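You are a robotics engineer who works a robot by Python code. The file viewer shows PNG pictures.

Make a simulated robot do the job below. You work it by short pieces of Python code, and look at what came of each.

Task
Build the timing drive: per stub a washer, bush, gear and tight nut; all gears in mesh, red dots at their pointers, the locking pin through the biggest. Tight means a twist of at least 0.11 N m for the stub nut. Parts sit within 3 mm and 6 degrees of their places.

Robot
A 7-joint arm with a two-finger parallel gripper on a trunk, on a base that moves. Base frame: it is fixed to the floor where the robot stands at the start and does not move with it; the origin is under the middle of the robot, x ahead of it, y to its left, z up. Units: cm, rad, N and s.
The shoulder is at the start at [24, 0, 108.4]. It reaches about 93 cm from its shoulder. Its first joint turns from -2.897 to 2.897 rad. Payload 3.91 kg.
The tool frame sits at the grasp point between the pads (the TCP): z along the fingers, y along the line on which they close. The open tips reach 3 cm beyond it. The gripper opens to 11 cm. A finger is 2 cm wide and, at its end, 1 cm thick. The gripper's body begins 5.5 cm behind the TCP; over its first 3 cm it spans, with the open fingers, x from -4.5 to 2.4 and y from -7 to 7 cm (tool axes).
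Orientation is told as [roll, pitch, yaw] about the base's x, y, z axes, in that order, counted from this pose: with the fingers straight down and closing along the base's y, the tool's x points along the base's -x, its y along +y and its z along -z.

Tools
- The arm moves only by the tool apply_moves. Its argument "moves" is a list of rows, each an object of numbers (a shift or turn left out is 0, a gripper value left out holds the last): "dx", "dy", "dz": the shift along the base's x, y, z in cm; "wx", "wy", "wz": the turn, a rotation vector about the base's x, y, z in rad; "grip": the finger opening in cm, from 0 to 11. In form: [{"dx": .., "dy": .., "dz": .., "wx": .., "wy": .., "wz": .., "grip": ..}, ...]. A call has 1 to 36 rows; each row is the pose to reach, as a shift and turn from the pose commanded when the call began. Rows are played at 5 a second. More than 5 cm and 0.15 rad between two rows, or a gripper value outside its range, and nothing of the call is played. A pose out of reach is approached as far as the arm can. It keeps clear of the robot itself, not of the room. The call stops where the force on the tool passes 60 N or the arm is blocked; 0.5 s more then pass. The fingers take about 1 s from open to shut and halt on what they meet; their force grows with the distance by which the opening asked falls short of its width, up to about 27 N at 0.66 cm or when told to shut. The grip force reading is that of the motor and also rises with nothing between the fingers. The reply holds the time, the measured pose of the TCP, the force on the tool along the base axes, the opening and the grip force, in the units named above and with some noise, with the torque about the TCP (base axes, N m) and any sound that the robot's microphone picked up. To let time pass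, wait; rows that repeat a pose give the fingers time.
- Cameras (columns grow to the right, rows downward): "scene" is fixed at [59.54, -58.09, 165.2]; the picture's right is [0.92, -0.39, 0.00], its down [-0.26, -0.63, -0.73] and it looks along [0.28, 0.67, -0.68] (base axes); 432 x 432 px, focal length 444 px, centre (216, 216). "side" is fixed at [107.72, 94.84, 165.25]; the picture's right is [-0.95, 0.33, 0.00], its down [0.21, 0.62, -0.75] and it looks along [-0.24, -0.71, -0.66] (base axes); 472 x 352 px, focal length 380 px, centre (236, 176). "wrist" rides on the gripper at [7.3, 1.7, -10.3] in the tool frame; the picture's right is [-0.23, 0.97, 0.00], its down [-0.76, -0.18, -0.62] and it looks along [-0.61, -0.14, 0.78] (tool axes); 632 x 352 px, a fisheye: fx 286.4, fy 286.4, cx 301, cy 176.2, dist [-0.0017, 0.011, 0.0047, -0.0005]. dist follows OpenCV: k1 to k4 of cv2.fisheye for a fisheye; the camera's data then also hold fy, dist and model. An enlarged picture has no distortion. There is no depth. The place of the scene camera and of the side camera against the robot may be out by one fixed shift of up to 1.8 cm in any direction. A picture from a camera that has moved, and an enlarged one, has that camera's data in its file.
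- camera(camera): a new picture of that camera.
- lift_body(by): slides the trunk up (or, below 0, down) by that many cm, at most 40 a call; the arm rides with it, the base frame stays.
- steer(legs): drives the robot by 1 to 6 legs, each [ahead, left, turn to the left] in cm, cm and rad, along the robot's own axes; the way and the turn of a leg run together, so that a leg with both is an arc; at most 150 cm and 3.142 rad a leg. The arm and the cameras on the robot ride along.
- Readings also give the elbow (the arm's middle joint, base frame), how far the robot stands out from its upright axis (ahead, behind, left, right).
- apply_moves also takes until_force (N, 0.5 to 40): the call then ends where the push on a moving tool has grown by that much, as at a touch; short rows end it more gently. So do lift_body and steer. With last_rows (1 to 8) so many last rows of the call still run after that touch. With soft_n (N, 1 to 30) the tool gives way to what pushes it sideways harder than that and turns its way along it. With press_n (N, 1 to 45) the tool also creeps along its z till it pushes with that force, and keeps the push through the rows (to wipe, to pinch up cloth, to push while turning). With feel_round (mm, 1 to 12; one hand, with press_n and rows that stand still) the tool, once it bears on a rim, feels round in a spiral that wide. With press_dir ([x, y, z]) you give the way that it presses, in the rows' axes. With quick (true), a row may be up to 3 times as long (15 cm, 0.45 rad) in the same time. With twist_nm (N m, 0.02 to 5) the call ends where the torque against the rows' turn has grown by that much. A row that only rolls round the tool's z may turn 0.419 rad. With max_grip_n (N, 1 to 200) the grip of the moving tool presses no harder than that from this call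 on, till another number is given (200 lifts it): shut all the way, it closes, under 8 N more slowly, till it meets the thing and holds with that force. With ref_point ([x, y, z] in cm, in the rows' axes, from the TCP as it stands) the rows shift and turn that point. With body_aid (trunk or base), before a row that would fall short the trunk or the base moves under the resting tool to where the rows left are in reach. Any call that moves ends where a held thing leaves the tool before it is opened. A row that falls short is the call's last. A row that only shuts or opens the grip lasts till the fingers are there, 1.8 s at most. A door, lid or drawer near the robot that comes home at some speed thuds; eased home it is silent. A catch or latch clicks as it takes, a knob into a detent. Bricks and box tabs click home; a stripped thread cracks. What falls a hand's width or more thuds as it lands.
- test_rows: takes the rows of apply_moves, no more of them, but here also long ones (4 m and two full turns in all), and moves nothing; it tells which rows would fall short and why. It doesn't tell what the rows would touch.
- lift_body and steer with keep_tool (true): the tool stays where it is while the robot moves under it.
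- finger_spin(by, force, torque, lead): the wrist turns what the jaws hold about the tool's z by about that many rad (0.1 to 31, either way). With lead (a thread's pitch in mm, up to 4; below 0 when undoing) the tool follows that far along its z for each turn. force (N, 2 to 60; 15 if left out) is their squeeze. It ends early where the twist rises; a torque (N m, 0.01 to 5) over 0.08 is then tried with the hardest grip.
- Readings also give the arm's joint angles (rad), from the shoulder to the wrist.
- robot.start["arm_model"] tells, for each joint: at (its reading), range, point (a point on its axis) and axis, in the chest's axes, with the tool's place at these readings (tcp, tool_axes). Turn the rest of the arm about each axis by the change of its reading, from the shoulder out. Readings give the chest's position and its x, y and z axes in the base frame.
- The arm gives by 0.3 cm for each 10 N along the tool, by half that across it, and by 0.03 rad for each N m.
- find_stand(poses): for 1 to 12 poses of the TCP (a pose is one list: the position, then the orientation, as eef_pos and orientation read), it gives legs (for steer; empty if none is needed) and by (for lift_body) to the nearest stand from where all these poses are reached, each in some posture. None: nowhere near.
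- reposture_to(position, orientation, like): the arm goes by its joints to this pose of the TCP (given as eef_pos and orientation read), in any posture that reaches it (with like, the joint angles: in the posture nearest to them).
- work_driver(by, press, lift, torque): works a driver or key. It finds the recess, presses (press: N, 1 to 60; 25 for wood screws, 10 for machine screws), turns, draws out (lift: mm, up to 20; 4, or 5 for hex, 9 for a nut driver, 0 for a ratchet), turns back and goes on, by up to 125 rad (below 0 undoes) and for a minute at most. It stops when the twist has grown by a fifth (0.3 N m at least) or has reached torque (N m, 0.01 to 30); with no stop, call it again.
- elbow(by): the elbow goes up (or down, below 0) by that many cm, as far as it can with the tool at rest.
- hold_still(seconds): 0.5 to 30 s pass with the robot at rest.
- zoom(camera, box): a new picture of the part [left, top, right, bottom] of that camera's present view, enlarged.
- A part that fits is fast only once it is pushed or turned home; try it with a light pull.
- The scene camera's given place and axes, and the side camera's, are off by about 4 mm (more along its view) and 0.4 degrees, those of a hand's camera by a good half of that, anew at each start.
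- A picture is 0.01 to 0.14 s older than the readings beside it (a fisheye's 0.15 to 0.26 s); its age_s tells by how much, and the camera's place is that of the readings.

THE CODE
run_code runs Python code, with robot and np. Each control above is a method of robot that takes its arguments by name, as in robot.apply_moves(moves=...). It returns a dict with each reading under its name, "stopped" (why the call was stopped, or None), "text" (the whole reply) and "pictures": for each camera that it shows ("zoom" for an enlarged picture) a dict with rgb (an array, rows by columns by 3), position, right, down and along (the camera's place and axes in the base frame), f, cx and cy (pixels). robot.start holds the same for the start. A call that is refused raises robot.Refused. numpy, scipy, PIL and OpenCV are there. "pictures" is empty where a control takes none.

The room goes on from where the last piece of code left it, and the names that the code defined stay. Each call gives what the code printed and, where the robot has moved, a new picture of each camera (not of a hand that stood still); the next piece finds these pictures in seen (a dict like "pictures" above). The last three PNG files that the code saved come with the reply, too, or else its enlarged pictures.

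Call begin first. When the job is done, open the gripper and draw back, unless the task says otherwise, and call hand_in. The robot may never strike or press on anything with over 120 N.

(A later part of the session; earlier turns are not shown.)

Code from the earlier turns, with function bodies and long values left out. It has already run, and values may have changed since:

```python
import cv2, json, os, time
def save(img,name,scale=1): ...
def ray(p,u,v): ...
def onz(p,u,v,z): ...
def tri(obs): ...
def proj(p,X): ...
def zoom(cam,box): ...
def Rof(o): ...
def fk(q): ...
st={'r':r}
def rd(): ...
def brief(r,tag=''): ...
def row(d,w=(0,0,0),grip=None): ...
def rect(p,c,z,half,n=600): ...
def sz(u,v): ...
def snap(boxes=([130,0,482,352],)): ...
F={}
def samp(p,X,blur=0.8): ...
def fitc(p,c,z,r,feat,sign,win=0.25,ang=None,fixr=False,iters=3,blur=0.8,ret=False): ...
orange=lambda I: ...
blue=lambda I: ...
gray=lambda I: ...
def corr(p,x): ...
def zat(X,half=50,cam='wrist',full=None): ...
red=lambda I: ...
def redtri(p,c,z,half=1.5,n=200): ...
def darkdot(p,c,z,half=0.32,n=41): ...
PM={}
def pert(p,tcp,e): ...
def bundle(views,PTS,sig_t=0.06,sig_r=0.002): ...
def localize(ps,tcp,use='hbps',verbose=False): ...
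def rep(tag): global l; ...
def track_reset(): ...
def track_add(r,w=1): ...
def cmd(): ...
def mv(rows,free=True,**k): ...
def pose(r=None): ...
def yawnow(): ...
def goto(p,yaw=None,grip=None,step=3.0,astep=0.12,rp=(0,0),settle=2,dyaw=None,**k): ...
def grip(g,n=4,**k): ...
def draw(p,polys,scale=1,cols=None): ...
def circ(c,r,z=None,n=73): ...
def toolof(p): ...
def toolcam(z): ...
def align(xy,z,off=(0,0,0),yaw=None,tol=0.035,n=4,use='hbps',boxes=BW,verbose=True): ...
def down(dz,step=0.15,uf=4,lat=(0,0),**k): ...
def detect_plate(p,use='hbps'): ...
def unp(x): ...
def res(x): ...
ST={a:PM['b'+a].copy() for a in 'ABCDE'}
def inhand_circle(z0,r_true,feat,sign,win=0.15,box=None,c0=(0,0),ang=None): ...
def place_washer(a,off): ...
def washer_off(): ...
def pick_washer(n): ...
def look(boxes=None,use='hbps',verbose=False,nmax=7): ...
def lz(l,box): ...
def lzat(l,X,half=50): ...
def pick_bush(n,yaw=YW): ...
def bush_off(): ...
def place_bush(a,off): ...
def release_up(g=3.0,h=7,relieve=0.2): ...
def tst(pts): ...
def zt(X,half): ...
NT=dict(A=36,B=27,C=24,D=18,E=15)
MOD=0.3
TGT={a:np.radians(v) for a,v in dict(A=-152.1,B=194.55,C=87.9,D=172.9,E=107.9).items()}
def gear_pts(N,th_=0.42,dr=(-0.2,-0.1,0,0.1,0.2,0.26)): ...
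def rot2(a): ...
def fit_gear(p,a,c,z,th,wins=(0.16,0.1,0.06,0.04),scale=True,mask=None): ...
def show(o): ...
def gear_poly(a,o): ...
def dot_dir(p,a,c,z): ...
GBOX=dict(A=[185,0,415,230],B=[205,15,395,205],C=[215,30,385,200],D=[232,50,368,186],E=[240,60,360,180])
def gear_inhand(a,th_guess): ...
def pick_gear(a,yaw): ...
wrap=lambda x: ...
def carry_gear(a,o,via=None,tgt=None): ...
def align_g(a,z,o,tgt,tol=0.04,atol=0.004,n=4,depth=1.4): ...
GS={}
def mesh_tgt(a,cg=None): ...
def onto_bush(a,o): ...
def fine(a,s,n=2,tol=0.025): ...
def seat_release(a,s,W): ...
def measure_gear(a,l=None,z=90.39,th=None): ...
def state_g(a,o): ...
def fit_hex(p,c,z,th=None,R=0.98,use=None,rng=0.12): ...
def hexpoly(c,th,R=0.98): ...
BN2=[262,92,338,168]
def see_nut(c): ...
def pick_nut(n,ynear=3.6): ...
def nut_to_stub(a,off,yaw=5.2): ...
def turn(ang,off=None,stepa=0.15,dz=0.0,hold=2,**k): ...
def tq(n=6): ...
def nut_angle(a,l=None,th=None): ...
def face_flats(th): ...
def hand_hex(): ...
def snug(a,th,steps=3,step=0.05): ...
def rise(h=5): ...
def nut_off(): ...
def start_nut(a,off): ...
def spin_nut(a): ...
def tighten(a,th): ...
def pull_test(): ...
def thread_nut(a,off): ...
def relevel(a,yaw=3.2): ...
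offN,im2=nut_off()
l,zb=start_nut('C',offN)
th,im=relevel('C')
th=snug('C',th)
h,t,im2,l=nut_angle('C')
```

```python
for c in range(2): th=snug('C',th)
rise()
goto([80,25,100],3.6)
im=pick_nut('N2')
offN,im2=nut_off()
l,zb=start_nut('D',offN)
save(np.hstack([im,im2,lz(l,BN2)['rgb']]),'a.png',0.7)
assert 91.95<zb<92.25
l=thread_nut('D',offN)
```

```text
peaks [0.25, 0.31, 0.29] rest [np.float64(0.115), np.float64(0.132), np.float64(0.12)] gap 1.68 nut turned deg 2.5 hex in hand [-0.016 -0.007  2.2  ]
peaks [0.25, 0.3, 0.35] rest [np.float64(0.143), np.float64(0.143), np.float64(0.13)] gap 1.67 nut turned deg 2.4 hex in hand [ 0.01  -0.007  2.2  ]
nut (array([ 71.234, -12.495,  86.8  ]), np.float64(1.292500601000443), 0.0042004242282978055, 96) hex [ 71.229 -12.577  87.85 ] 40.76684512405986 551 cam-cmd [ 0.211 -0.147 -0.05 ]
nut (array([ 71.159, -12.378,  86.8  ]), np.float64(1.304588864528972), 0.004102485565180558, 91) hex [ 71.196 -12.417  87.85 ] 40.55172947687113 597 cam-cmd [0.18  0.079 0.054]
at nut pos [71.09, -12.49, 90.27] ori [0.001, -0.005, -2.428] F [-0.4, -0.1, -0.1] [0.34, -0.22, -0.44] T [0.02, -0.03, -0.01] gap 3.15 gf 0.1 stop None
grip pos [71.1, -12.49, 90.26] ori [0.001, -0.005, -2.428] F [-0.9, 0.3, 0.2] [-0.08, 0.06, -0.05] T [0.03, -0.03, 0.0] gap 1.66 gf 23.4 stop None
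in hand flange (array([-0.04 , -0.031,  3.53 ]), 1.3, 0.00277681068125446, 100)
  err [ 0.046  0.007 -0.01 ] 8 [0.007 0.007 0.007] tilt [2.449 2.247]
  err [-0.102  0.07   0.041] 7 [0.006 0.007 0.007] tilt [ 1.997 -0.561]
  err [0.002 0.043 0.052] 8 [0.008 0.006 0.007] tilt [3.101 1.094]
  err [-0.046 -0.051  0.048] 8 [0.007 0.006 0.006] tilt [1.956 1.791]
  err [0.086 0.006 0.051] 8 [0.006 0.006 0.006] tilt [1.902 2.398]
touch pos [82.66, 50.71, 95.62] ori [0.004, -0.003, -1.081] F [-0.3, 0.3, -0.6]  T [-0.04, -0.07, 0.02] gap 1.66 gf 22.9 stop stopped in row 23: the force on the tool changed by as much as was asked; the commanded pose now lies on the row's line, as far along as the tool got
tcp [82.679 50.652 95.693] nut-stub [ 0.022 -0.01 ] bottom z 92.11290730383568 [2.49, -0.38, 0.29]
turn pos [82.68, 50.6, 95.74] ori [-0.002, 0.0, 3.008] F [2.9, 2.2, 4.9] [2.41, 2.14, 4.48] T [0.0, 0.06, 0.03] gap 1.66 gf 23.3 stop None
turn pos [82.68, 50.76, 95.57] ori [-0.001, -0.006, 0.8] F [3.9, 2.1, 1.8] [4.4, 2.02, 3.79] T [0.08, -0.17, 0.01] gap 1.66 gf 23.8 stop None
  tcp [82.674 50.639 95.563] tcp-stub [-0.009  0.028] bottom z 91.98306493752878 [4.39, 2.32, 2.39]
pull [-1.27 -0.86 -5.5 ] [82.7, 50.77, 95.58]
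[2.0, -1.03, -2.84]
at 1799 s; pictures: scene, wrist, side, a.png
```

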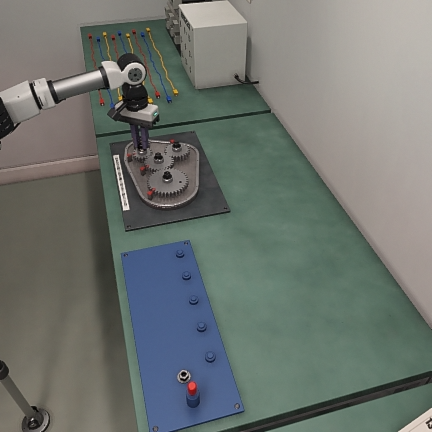

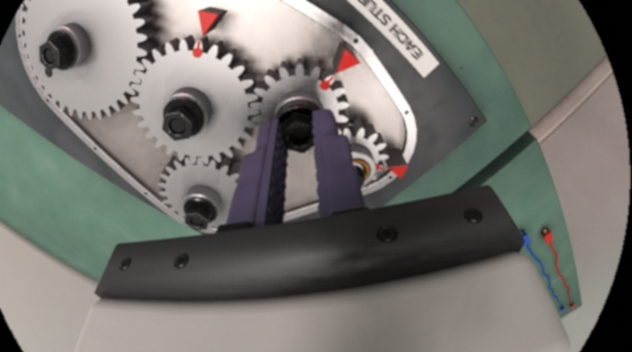

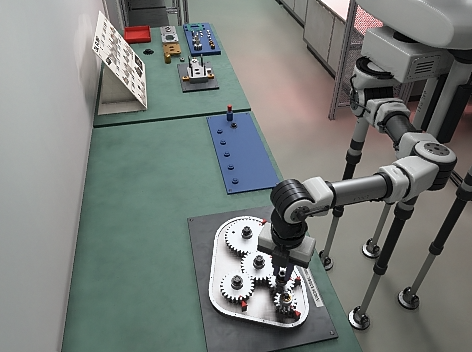

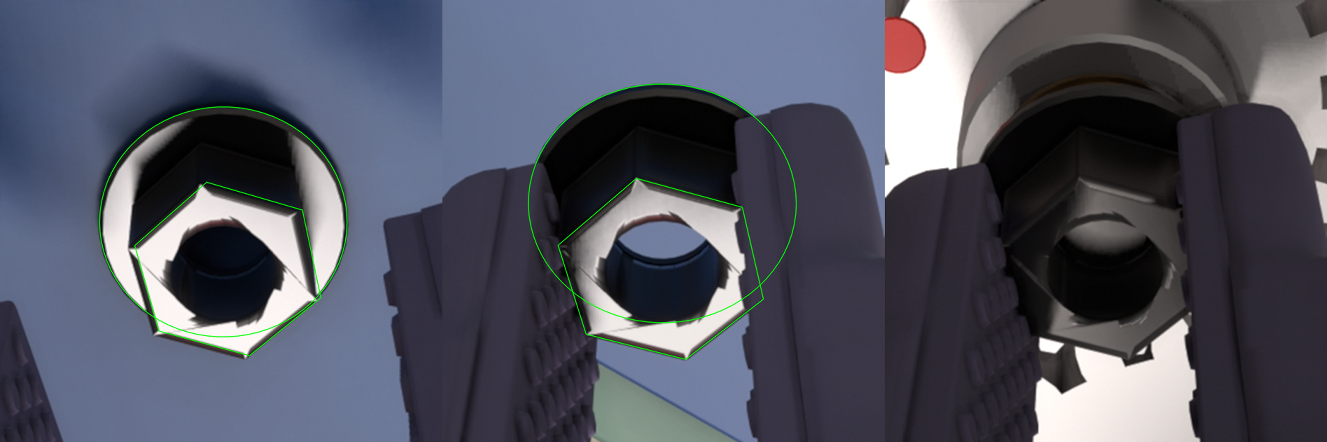

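```python
mv([row((0.01,-0.01,-0.08))]*3,free=False);print(rd()['mean force'])
th,im,l=spin_nut('D')
th,im=relevel('D')
th=tighten('D',th)
th=snug('D',th)
h,t,im2,l=nut_angle('D');print(h[:2]-ST['D'][:2])
save(np.hstack([im,im2]),'a.png',0.8)
```

```text
[-0.05, -1.05, -3.01]
{'fingers rolled': 19.024, 'strokes': 7} None [82.64, 50.71, 95.17] [-0.002, 0.005, 0.614] [-0.12, 0.06, 0.01]
{'fingers rolled': 1.885, 'strokes': 3} the twist at the wrist rose to the torque asked for [82.68, 50.54, 95.05] [-0.001, 0.003, 1.844] [-0.02, 0.04, -0.02]
total 20.909000000000002 tcp [82.677 50.562 94.974] [-0.006 -0.05 ] hex [82.672 50.638 92.78 ] 57.833353667228444
  err [-0.003 -0.05   0.092] 10 [0.005 0.007 0.006] tilt [ 2.456 -0.376]
  err [-0.003 -0.052  0.093] 10 [0.005 0.007 0.006] tilt [ 2.448 -0.346]
  err [-0.003 -0.053  0.092] 10 [0.005 0.007 0.006] tilt [ 2.466 -0.343]
hex [-0.012  0.031] 56.49023746678602
steps 14 [(0.25, 0.1, 1.65), (0.28, 0.08, 1.65), (0.24, 0.08, 1.65), (0.25, 0.07, 1.65), (0.24, 0.08, 1.65), (0.27, 0.1, 1.66), (0.3, 0.11, 1.66), (0.26, 0.09, 1.66), (0.28, 0.12, 1.66), (0.32, 0.13, 1.66), (0.35, 0.12, 1.66), (0.31, 0.14, 1.66), (0.29, 0.1, 1.69), (0.35, 0.1, 1.72)]
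peaks [0.3, 0.32, 0.35] rest [np.float64(0.098), np.float64(0.158), np.float64(0.115)] gap 1.67 nut turned deg 2.8 hex in hand [-0.034 -0.01   2.2  ]
peaks [0.27, 0.35, 0.3] rest [np.float64(0.095), np.float64(0.125), np.float64(0.138)] gap 1.65 nut turned deg 2.8 hex in hand [ 0.067 -0.092  2.2  ]
peaks [0.26, 0.33, 0.27] rest [np.float64(0.128), np.float64(0.132), np.float64(0.125)] gap 1.68 nut turned deg 3.5 hex in hand [0.126 0.009 2.2  ]
[0.01  0.014]
at 1979 s; pictures: scene, wrist, side, a.png
```

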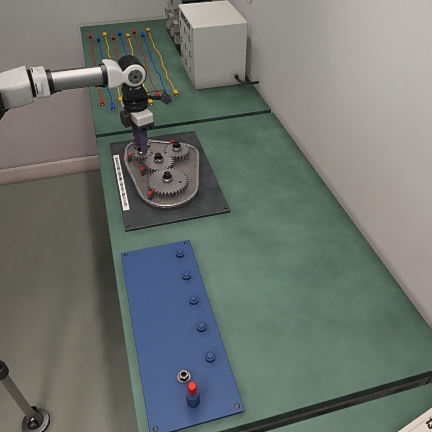

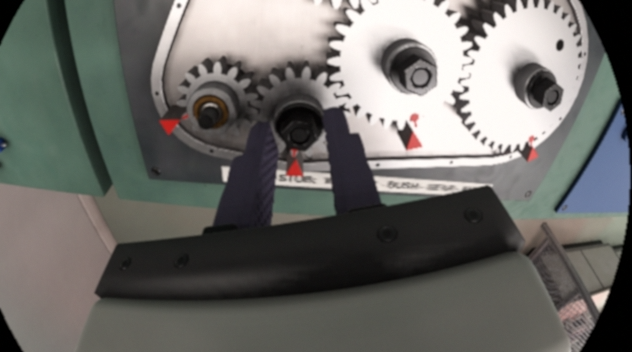

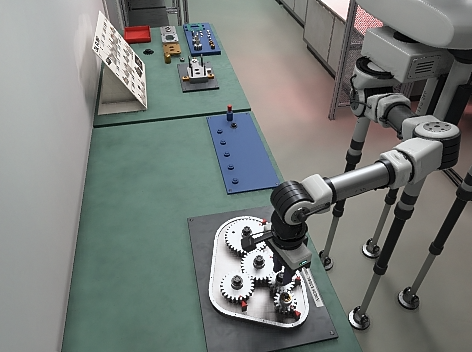

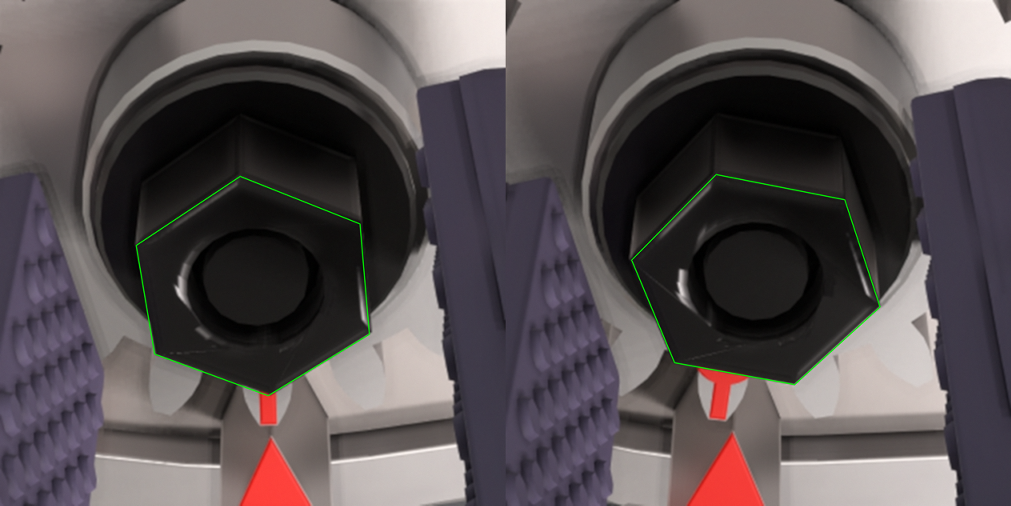

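```python
for c in range(2): th=snug('D',th)
rise()
goto([84,48,102],3.3,grip=11)
l=look()
for a in 'ABCDE': measure_gear(a,l)
goto([80,25,100],2.6,grip=3.2)
im=pick_nut('N1',2.0)
offN,im2=nut_off()
l,zb=start_nut('E',offN)
save(np.hstack([im,im2,lz(l,BN2)['rgb']]),'a.png',0.7)
assert 91.95<zb<92.25
l=thread_nut('E',offN)
```

```text
peaks [0.29, 0.33, 0.29] rest [np.float64(0.122), np.float64(0.118), np.float64(0.143)] gap 1.7 nut turned deg 2.8 hex in hand [ 0.053 -0.077  2.2  ]
peaks [0.29, 0.31, 0.28] rest [np.float64(0.1), np.float64(0.165), np.float64(0.138)] gap 1.67 nut turned deg 2.3 hex in hand [ 0.07  -0.019  2.2  ]
A c [85.506 35.216 90.39 ] C [85.518 35.241 90.437] th -154.11 s 1.0021 fat 0.010 med 0.0058 n 410/504 | off centre [0.005 0.08 ] angle err -2.01 deg
B c [85.913 44.634 90.39 ] C [85.926 44.64  90.44 ] th 196.82 s 1.0023 fat 0.004 med 0.0040 n 348/378 | off centre [0.059 0.011] angle err 2.27 deg
C c [92.668 48.199 90.39 ] C [92.666 48.198 90.432] th 85.19 s 1.0019 fat 0.002 med 0.0024 n 97/336 | off centre [ 0.014 -0.027] angle err -2.71 deg
D c [82.685 50.622 90.39 ] C [82.683 50.623 90.387] th 169.29 s 0.9998 fat 0.004 med 0.0036 n 233/252 | off centre [0.002 0.011] angle err -3.61 deg
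E c [83.828 55.474 90.39 ] C [83.82  55.483 90.366] th 107.95 s 0.9989 fat 0.006 med 0.0022 n 199/210 | off centre [ 0.098 -0.006] angle err 0.05 deg
nut (array([ 70.706, -18.328,  86.8  ]), np.float64(1.3059719657820619), 0.004713101365404038, 87) hex [ 70.646 -18.318  87.85 ] 26.01305588806368 338 cam-cmd [-0.156 -0.09  -0.041]
nut (array([ 70.795, -18.43 ,  86.8  ]), np.float64(1.3002243178444994), 0.005444651269871814, 80) hex [ 70.737 -18.383  87.85 ] 25.8469169306255 469 cam-cmd [-0.018 -0.098 -0.165]
at nut pos [70.93, -18.35, 90.2] ori [0.0, 0.0, 1.503] F [0.0, -0.1, 0.3] [0.03, -0.29, 0.47] T [-0.02, -0.01, 0.02] gap 3.22 gf 0.1 stop None
grip pos [70.93, -18.35, 90.19] ori [0.0, 0.0, 1.503] F [0.2, 0.4, 0.0] [-0.03, 0.1, 0.03] T [0.01, -0.01, 0.01] gap 1.66 gf 22.3 stop None
in hand flange (array([-0.061, -0.034,  3.53 ]), 1.3, 0.0028035288901596678, 92)
  err [-0.126  0.021  0.073] 10 [0.006 0.005 0.008] tilt [1.507 3.453]
  err [-0.041 -0.024  0.064] 10 [0.007 0.006 0.008] tilt [1.153 3.39 ]
  err [0.122 0.033 0.004] 10 [0.006 0.005 0.008] tilt [2.233 3.605]
  err [-0.059 -0.009  0.004] 10 [0.006 0.005 0.008] tilt [1.378 3.793]
  err [-0.056 -0.012 -0.003] 10 [0.006 0.005 0.008] tilt [1.474 3.87 ]
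  err [-0.054 -0.012 -0.001] 10 [0.006 0.005 0.008] tilt [1.451 3.857]
touch pos [83.79, 55.59, 95.68] ori [0.007, 0.0, -1.081] F [2.8, 0.7, 2.1] [2.73, 0.58, 1.91] T [0.01, -0.07, 0.01] gap 1.66 gf 22.1 stop None
tcp [83.737 55.503 95.655] nut-stub [ 0.035 -0.027] bottom z 92.07499312981423 [2.59, 0.47, 1.92]
turn pos [83.78, 55.6, 95.63] ori [0.002, 0.003, 3.002] F [-1.2, -0.6, 3.2] [-1.37, 0.23, 3.32] T [-0.01, 0.01, 0.05] gap 1.66 gf 22.0 stop None
turn pos [83.67, 55.53, 95.59] ori [-0.002, 0.0, 0.801] F [2.8, 3.0, 5.1] [2.35, 2.33, 3.27] T [0.1, -0.02, 0.03] gap 1.66 gf 22.2 stop None
  tcp [83.711 55.501 95.546] tcp-stub [-0.02   0.022] bottom z 91.96590744921386 [2.52, 2.21, 4.97]
pull [-0.89 -0.8  -5.67] [83.68, 55.53, 95.59]
[-0.95, -0.46, -2.97]
at 2064 s; pictures: scene, wrist, side, a.png
```

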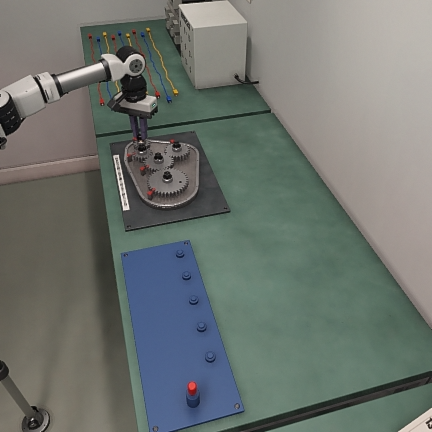

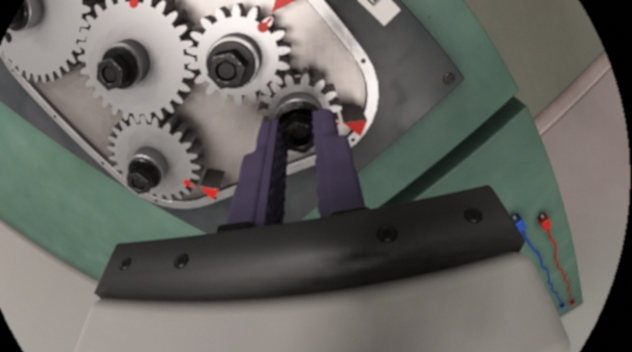

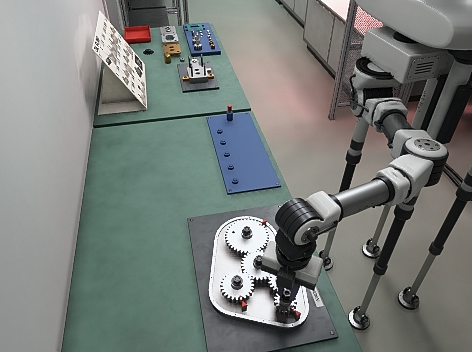

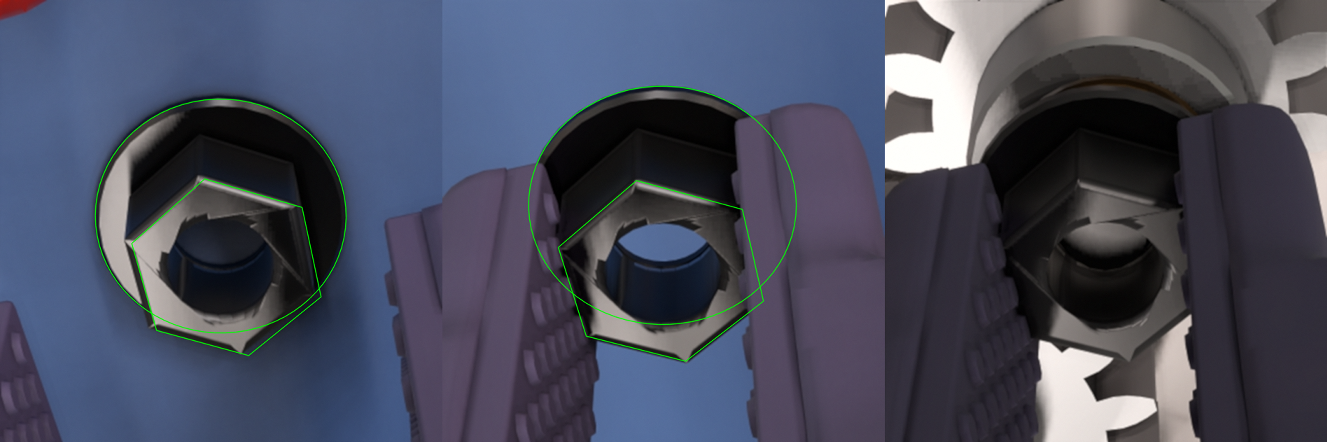

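```python
mv([row((-0.01,0,-0.08))]*3,free=False);print(rd()['mean force'])
th,im,l=spin_nut('E')
th,im=relevel('E')
th=tighten('E',th)
for c in range(3): th=snug('E',th)
h,t,im2,l=nut_angle('E');print(h[:2]-ST['E'][:2])
save(np.hstack([im,im2]),'a.png',0.8)
```

```text
[0.0, 0.11, 0.04]
{'fingers rolled': 18.85, 'strokes': 7} None [83.72, 55.48, 95.1] [0.003, 0.001, 0.793] [0.18, 0.04, 0.05]
{'fingers rolled': 5.812, 'strokes': 4} the twist at the wrist rose to the torque asked for [83.69, 55.47, 95.1] [0.0, 0.0, 1.267] [0.04, -0.01, 0.13]
total 24.662000000000003 tcp [83.727 55.514 95.002] [-0.004  0.034] hex [83.746 55.523 92.78 ] 12.281615033967668
  err [-0.044 -0.004  0.124] 8 [0.006 0.007 0.011] tilt [-1.612 -2.704]
hex [-0.015  0.019] 12.037330780018857
steps 17 [(0.2, 0.06, 1.61), (0.2, 0.07, 1.61), (0.26, 0.11, 1.61), (0.25, 0.07, 1.61), (0.19, 0.07, 1.63), (0.22, 0.09, 1.63), (0.18, 0.09, 1.63), (0.28, 0.08, 1.63), (0.23, 0.09, 1.63), (0.26, 0.07, 1.63), (0.29, 0.09, 1.63), (0.34, 0.11, 1.63), (0.34, 0.09, 1.63), (0.33, 0.1, 1.63), (0.34, 0.1, 1.63), (0.29, 0.14, 1.64), (0.28, 0.16, 1.69)]
peaks [0.13, 0.35, 0.29] rest [np.float64(0.088), np.float64(0.105), np.float64(0.148)] gap 1.65 nut turned deg 4.8 hex in hand [0.087 0.044 2.2  ]
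peaks [0.24, 0.28, 0.29] rest [np.float64(0.095), np.float64(0.148), np.float64(0.13)] gap 1.66 nut turned deg 2.9 hex in hand [-0.036 -0.015  2.2  ]
peaks [0.24, 0.29, 0.32] rest [np.float64(0.13), np.float64(0.135), np.float64(0.14)] gap 1.67 nut turned deg 3.2 hex in hand [-0.048 -0.016  2.2  ]
peaks [0.26, 0.37, 0.29] rest [np.float64(0.118), np.float64(0.145), np.float64(0.12)] gap 1.68 nut turned deg 2.7 hex in hand [0.039 0.075 2.2  ]
peaks [0.23, 0.32, 0.29] rest [np.float64(0.118), np.float64(0.143), np.float64(0.132)] gap 1.65 nut turned deg 3.0 hex in hand [-0.021  0.069  2.2  ]
[-0.001  0.029]
at 2288 s; pictures: scene, wrist, side, a.png
```

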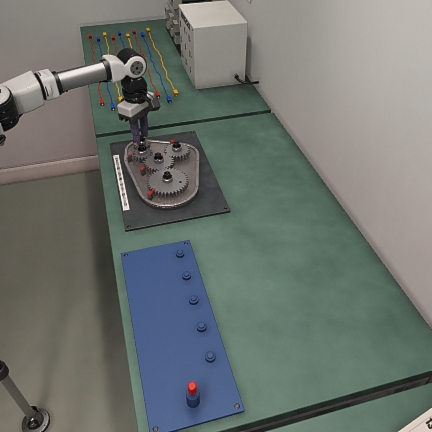

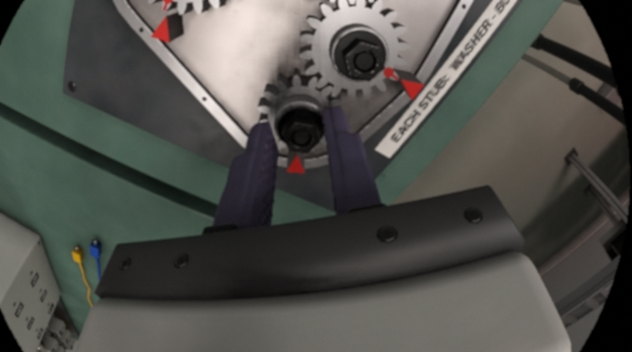

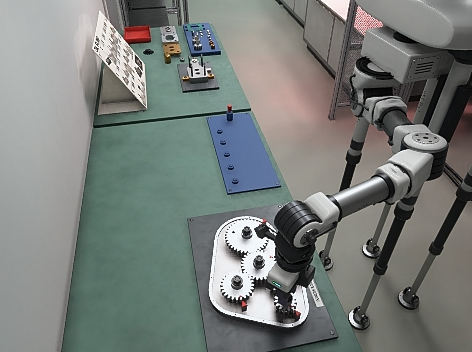

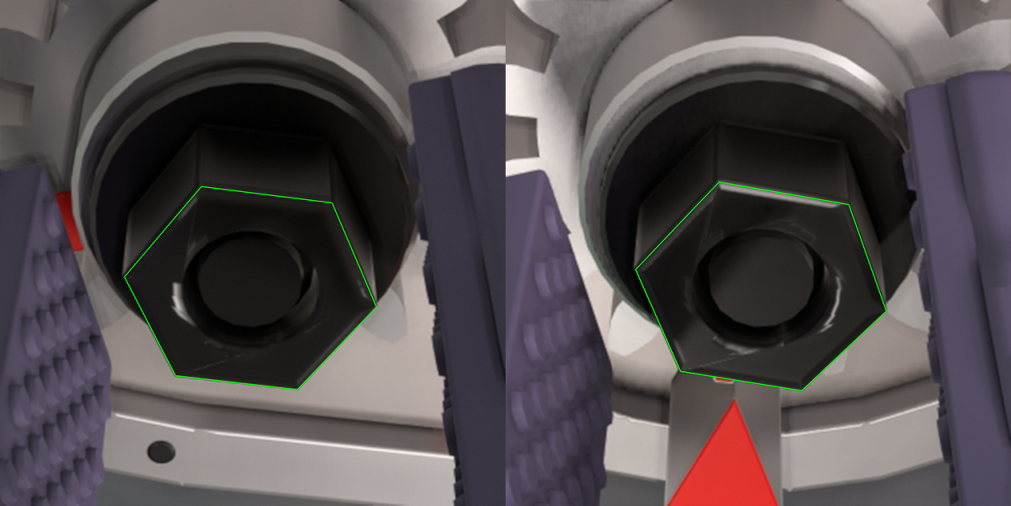

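```python
for c in range(2): th=snug('E',th)
rise()
def survey(tag='a.png'):
    ims={}
    goto([84.5,54,103],3.3,grip=11);l=look()
    for a in 'DE': ims[a],_=measure_gear(a,l)
    goto([88,47,103],2.6);l=look()
    for a in 'BC': ims[a],_=measure_gear(a,l)
    goto([85.5,36.5,103],2.6);l=look()
    ims['A'],_=measure_gear('A',l)
    return ims,l
ims,l=survey()
def pin_hole(l):
    g=GS['A'];c=g['c'][:2]+3.6*np.array([np.cos(g['th']+np.radians(120)),np.sin(g['th']+np.radians(120))])
    p=lzat(l,np.r_[c,90.39],22);o=fitc(p,c,90.39,0.42,gray,1,win=0.15)
    print('hole',o,'vs socket',o[0][:2]-PM['so'][:2],'predicted',c)
    return o,draw(p,[circ(o[0],o[1]),circ(PM['so'],0.42)],cols=[(0,255,0),(255,0,0)])
o,ims['h']=pin_hole(l)
save(np.vstack([np.hstack([ims[a] for a in 'ABC']),np.hstack([ims[a] for a in 'DEh'])]),'a.png')
```

```text
peaks [0.24, 0.36, 0.26] rest [np.float64(0.12), np.float64(0.158), np.float64(0.14)] gap 1.7 nut turned deg 2.8 hex in hand [-0.043  0.019  2.2  ]
peaks [0.27, 0.3, 0.29] rest [np.float64(0.112), np.float64(0.138), np.float64(0.132)] gap 1.69 nut turned deg 2.3 hex in hand [-0.038 -0.01   2.2  ]
D c [82.682 50.636 90.39 ] C [82.672 50.633 90.365] th 171.62 s 0.9989 fat 0.006 med 0.0036 n 243/252 | off centre [-0.001  0.025] angle err -1.28 deg
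E c [83.808 55.494 90.39 ] C [83.81  55.493 90.396] th 105.55 s 1.0003 fat 0.005 med 0.0024 n 175/210 | off centre [0.077 0.014] angle err -2.35 deg
B c [85.91  44.611 90.39 ] C [85.921 44.607 90.425] th 196.82 s 1.0015 fat 0.004 med 0.0041 n 349/378 | off centre [ 0.056 -0.012] angle err 2.27 deg
C c [92.665 48.188 90.39 ] C [92.666 48.18  90.417] th 85.30 s 1.0012 fat 0.005 med 0.0037 n 332/336 | off centre [ 0.011 -0.039] angle err -2.60 deg
A c [85.507 35.146 90.39 ] C [85.509 35.145 90.399] th -154.11 s 1.0004 fat 0.003 med 0.0042 n 448/504 | off centre [0.006 0.011] angle err -2.01 deg
hole (array([88.477, 33.125, 90.39 ]), np.float64(0.4261334075137286), 0.00022818726853984783, 120) vs socket [-0.101 -0.098] predicted [88.488 33.127]
at 2326 s; pictures: scene, wrist, side, a.png
```

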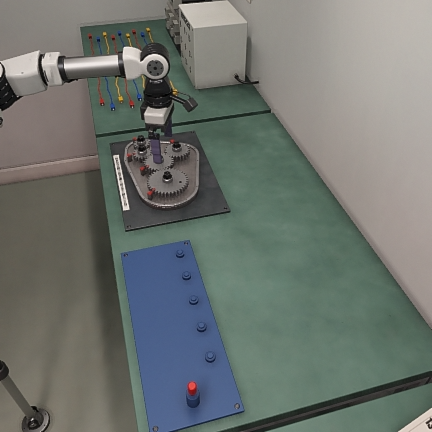

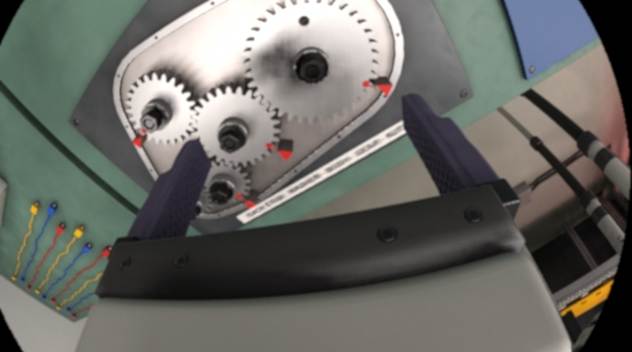

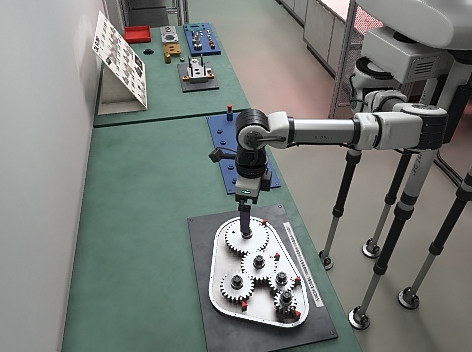

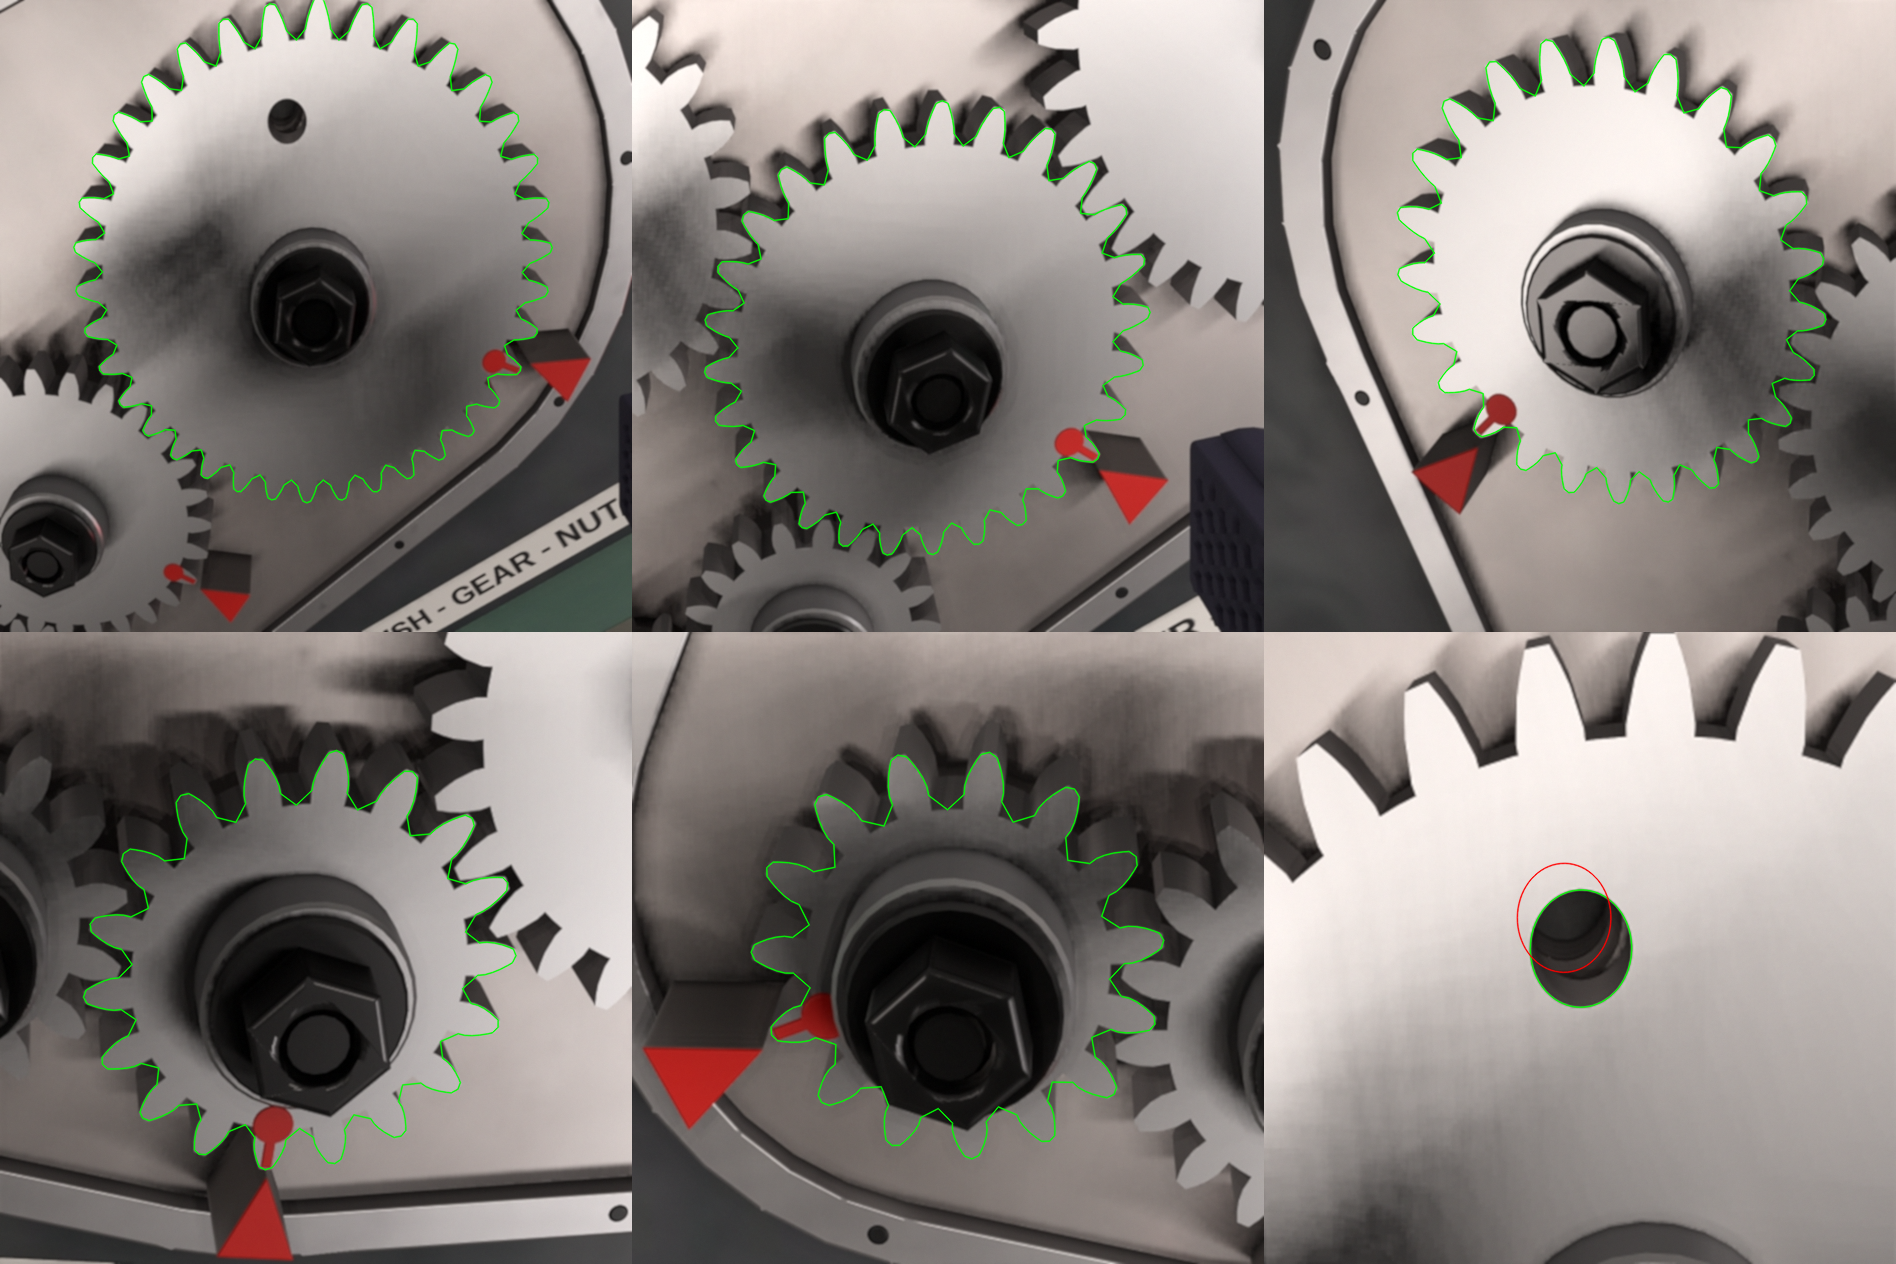

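```python
def hub_state(a,th):
    l=look(nmax=5);p=lz(l,GBOX[a]);t=l['tcp'];Rm=l['R']
    def mask(Q):
        q=(np.c_[Q,np.full(len(Q),90.39)]-t)@Rm
        return ~((q[:,0]<1.3)&(np.abs(q[:,1])>0.6)&(np.abs(q[:,1])<3.3+0.25*np.abs(q[:,0])))&~((q[:,0]<0)&(np.abs(q[:,1])<1.6)&(q[:,0]>-3.3))
    o=fit_gear(p,a,GS[a]['c'],90.39,th,wins=(0.12,0.08,0.05,0.04),scale=False,mask=mask)
    print(' ',a,'angle err %.2f'%np.degrees(wrap(o['th']-TGT[a])),'off',o['c'][:2]-ST[a][:2],'n',o['n'],'F',st['r']['mean force'],'Tz',st['r']['ft_torque'][2],'gap',st['r']['finger_gap'])
    GS[a]=o
    return o,draw(p,[gear_poly(a,o)])
def take_hub(a,yaw):
    goto([*ST[a][:2],99],yaw,grip=4.0);goto([*ST[a][:2],96.4],yaw)
    l=align(ST[a],96.4,(0,-0.015,2.6),n=3,tol=0.06)
    r=down(l['tcp'][2]-93.72,0.3,uf=5);assert not r['stopped'],r['text']
    r=grip(0,8,max_grip_n=10);brief(r,'hub')
    assert r['finger_gap']>2.75
    return hub_state(a,GS[a]['th'])
def turn_hub(a,goal,n=4,tol=0.15):
    for k in range(n):
        e=wrap(TGT[a]+np.radians(goal)-GS[a]['th'])
        if abs(np.degrees(e))<tol: break
        r=turn(e,stepa=0.006,hold=3,twist_nm=0.2)
        if r['stopped']: print(r['stopped'])
        o,im=hub_state(a,GS[a]['th']+0.8*e)
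        if r['stopped']: break
o,im=take_hub('A',2.2)
turn_hub('A',0.9,n=3,tol=0.25)
turn_hub('A',0.2,n=3,tol=0.15)
o,im=hub_state('A',GS['A']['th'])
save(im,'a.png',1.3)
```

```text
err [-0.072  0.041 -0.001] 6 [0.007 0.007 0.009] tilt [-3.242 -4.467]
  err [-0.07   0.045 -0.021] 6 [0.007 0.007 0.009] tilt [-3.208 -4.464]
  err [ 0.033  0.01  -0.011] 5 [0.007 0.006 0.009] tilt [-2.034 -4.138]
hub pos [85.5, 35.21, 93.83] ori [0.005, 0.001, 2.202] F [0.6, -0.1, 0.0] [0.02, 0.31, -0.1] T [-0.02, -0.01, -0.05] gap 2.84 gf 8.2 stop None
  A angle err -2.06 off [ 0.007 -0.018] n 319 F [-0.19, 0.24, 0.23] Tz 0.02 gap 2.84
  A angle err -0.10 off [-0.005 -0.025] n 206 F [2.6, -0.26, 0.48] Tz -0.06 gap 2.84
  A angle err -1.19 off [ 0.002 -0.019] n 315 F [-0.3, 0.5, 0.32] Tz -0.06 gap 2.86
  A angle err -0.85 off [ 0.012 -0.018] n 308 F [0.37, 0.49, 2.43] Tz -0.04 gap 2.87
  A angle err -0.74 off [ 0.016 -0.019] n 307 F [-0.13, 0.16, -0.09] Tz -0.08 gap 2.87
  A angle err -0.62 off [ 0.015 -0.011] n 313 F [-0.06, 0.06, 0.08] Tz -0.05 gap 2.88
  A angle err -0.56 off [ 0.016 -0.01 ] n 315 F [0.3, -0.01, -0.26] Tz -0.05 gap 2.88
  A angle err -0.55 off [ 0.016 -0.01 ] n 312 F [0.01, 0.04, -0.08] Tz -0.03 gap 2.88
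at 2351 s; pictures: scene, wrist, side, a.png
```

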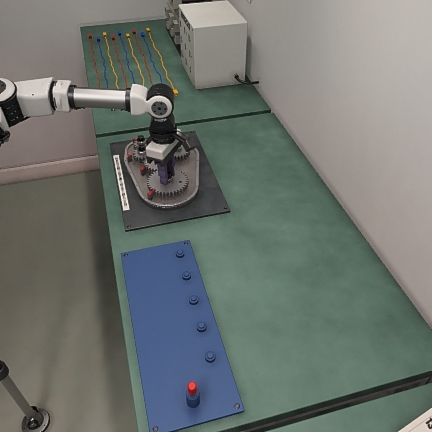

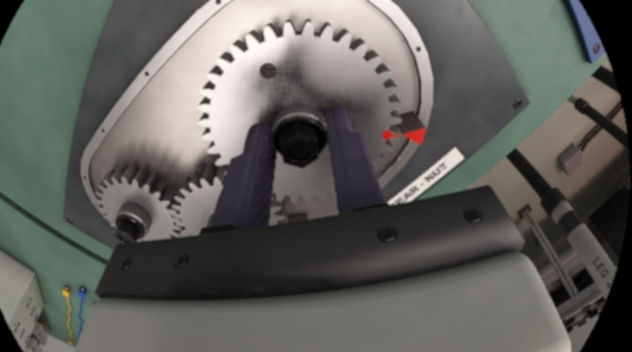

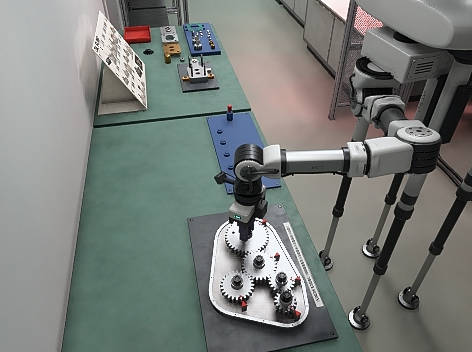

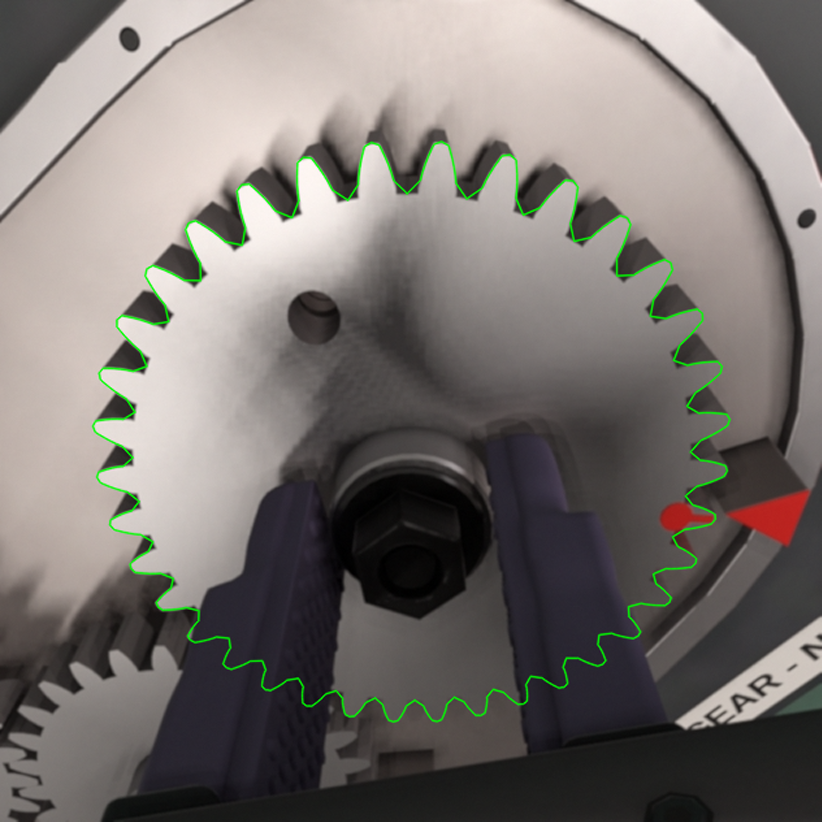

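```python
def hub_state(a,th):
    l=look(nmax=5);p=lz(l,GBOX[a]);t=l['tcp'];Rm=l['R']
    def mask(Q):
        q=(np.c_[Q,np.full(len(Q),90.39)]-t)@Rm
        return ~((q[:,0]<1.3)&(np.abs(q[:,1])>0.6)&(np.abs(q[:,1])<3.3+0.25*np.abs(q[:,0])))&~((q[:,0]<0)&(np.abs(q[:,1])<1.6)&(q[:,0]>-3.3))
    rp=MOD*NT[a]/2
    o=max([fit_gear(p,a,GS[a]['c'],90.39,th+d/rp,wins=(0.12,0.08,0.05,0.04),scale=False,mask=mask) for d in (0,-0.08,0.08,-0.16,0.16)],key=lambda o:o['n'])
    print(' ',a,'angle err %.2f'%np.degrees(wrap(o['th']-TGT[a])),'off',o['c'][:2]-ST[a][:2],'n',o['n'],'F',st['r']['mean force'],'Tz',st['r']['ft_torque'][2],'gap',st['r']['finger_gap'])
    GS[a]=o
    return o,draw(p,[gear_poly(a,o)])
r=grip(0,6,max_grip_n=22);brief(r)
o,im=hub_state('A',GS['A']['th'])
turn_hub('A',0.8,n=4,tol=0.3)
turn_hub('A',0.25,n=4,tol=0.12)
grip(4.0,6);rise(6)
ims,l=survey();o,ims['h']=pin_hole(l)
save(np.vstack([np.hstack([ims[a] for a in 'ABC']),np.hstack([ims[a] for a in 'DEh'])]),'a.png',0.8)
```

```text
pos [85.4, 35.18, 93.74] ori [0.002, -0.001, 2.352] F [-0.8, -1.5, 0.0] [0.05, 0.02, -0.13] T [0.05, 0.01, 0.02] gap 2.86 gf 21.1 stop None
  A angle err -0.55 off [ 0.016 -0.01 ] n 313 F [-0.08, 0.09, -0.21] Tz 0.02 gap 2.86
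  A angle err 0.72 off [ 0.041 -0.024] n 311 F [0.54, 0.23, 0.23] Tz -0.12 gap 2.86
  A angle err 0.72 off [ 0.041 -0.023] n 310 F [0.19, -0.33, -0.1] Tz 0.02 gap 2.86
  A angle err 0.26 off [ 0.035 -0.024] n 308 F [2.45, -0.93, 2.1] Tz 0.05 gap 2.86
D c [82.696 50.645 90.39 ] C [82.687 50.643 90.369] th 172.23 s 0.9991 fat 0.005 med 0.0038 n 243/252 | off centre [0.013 0.034] angle err -0.67 deg
E c [83.813 55.496 90.39 ] C [83.806 55.497 90.37 ] th 105.55 s 0.9991 fat 0.005 med 0.0025 n 184/210 | off centre [0.083 0.016] angle err -2.35 deg
B c [85.882 44.628 90.39 ] C [85.886 44.626 90.403] th 194.38 s 1.0006 fat 0.006 med 0.0038 n 341/378 | off centre [0.028 0.004] angle err -0.17 deg
C c [92.676 48.188 90.39 ] C [92.676 48.185 90.398] th 86.72 s 1.0003 fat 0.004 med 0.0038 n 332/336 | off centre [ 0.022 -0.039] angle err -1.18 deg
A c [85.516 35.131 90.39 ] C [85.519 35.129 90.401] th -151.81 s 1.0005 fat 0.004 med 0.0042 n 458/504 | off centre [ 0.015 -0.004] angle err 0.29 deg
hole (array([88.565, 33.231, 90.39 ]), np.float64(0.42607014671859417), 0.00019747252740739962, 120) vs socket [-0.012  0.008] predicted [88.575 33.234]
at 2370 s; pictures: scene, wrist, side, a.png
```

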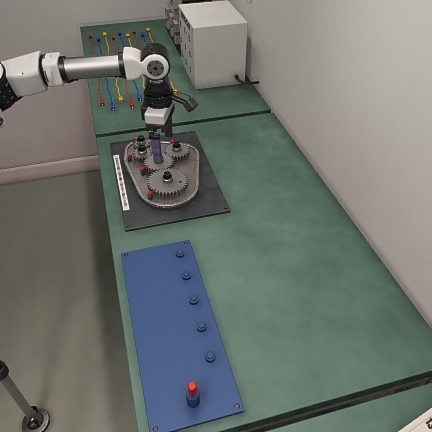

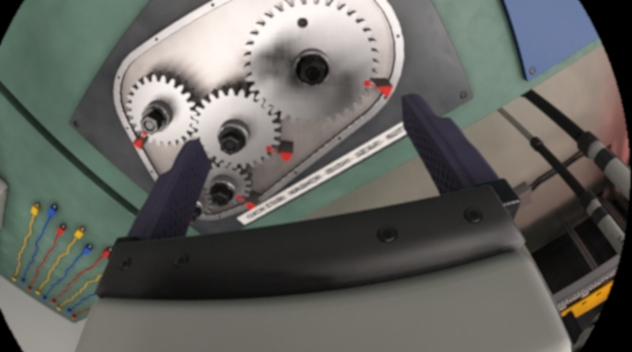

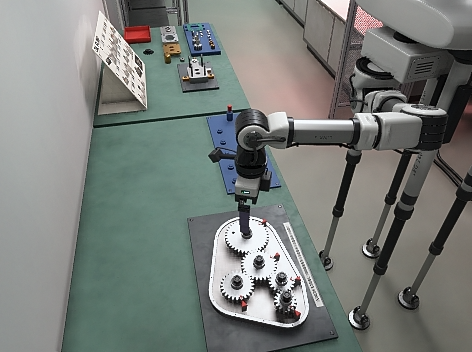

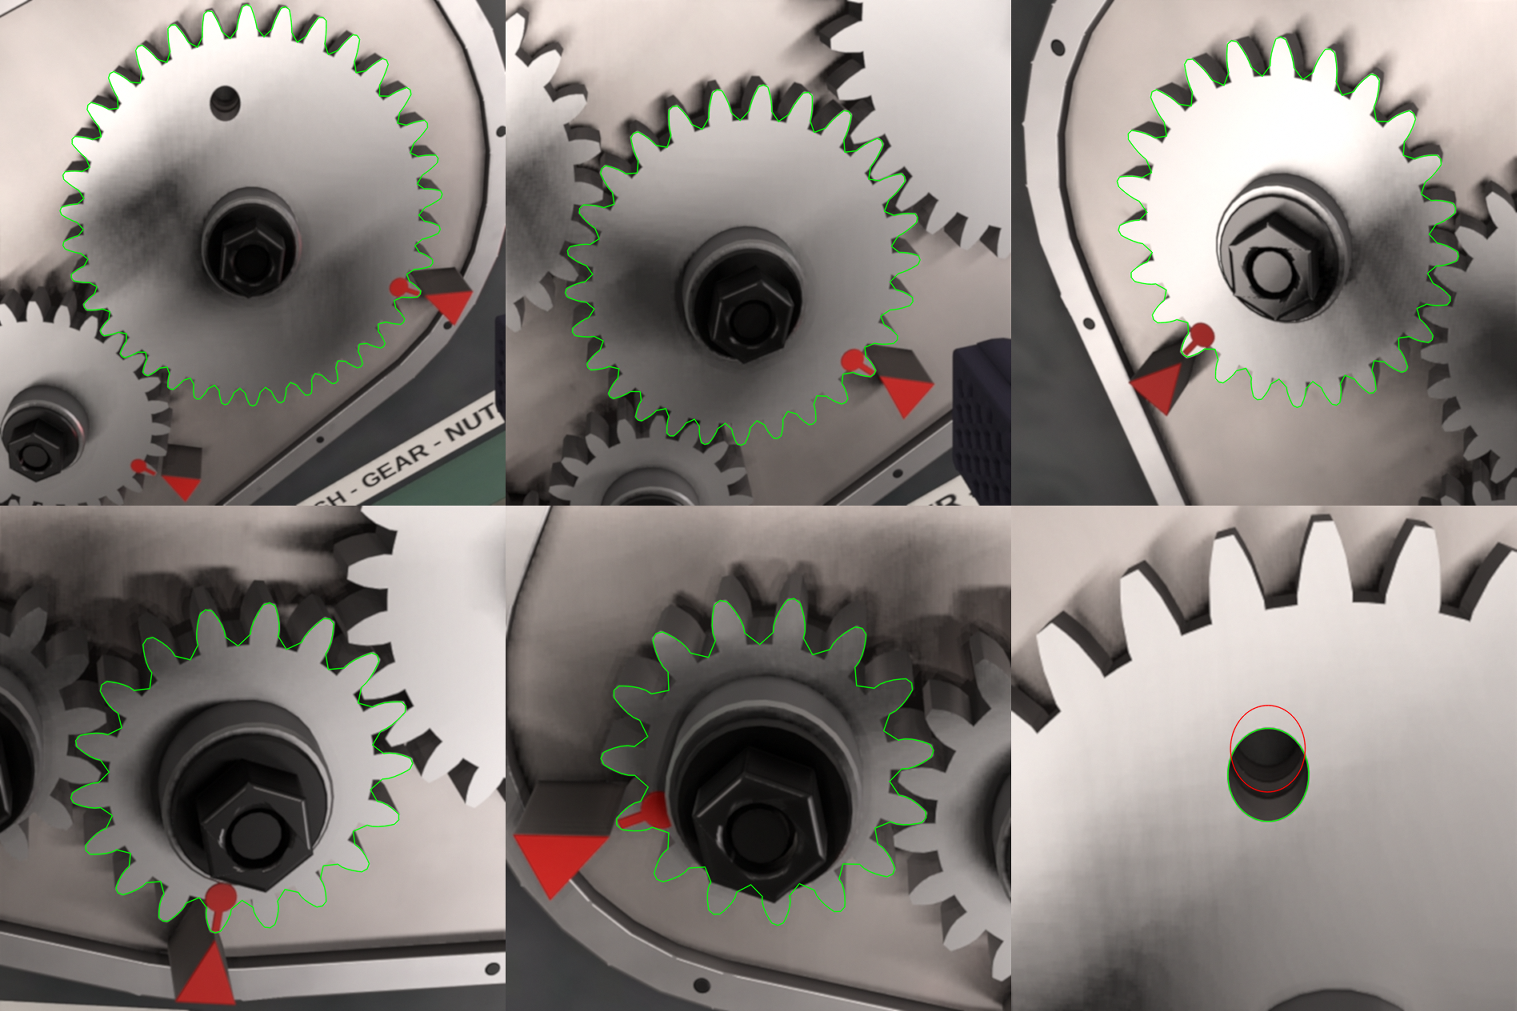

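```python
goto([80,20,102],2.6,grip=3.2,max_grip_n=200)
c=F['pin'][:2]
PVW=[]
for yaw in (3.4,2.0):
    goto([*c,102],yaw);goto([*c,98],yaw);PVW.append(zt(np.r_[c,91],40))
z3=zat(np.r_[c-[1.1,0],88.3],18,'scene');z4=zat(np.r_[c-[1.1,0],88.3],14,'side')
for v in PVW: print(fitc(v,c,92.6,0.78,red,-1,win=0.25,ang=None))
save(np.vstack([np.hstack([v['rgb'] for v in PVW]),np.hstack([cv2.resize(v['rgb'],(632,632)) for v in (z3,z4)])]),'a.png')
```

```text
(array([ 70.688, -23.534,  92.6  ]), np.float64(0.8127172983128309), 0.003001138998675379, 117)
(array([ 70.856, -23.442,  92.6  ]), np.float64(0.8136869084260323), 0.0028247557803123824, 116)
at 2381 s; pictures: scene, wrist, side, a.png
```

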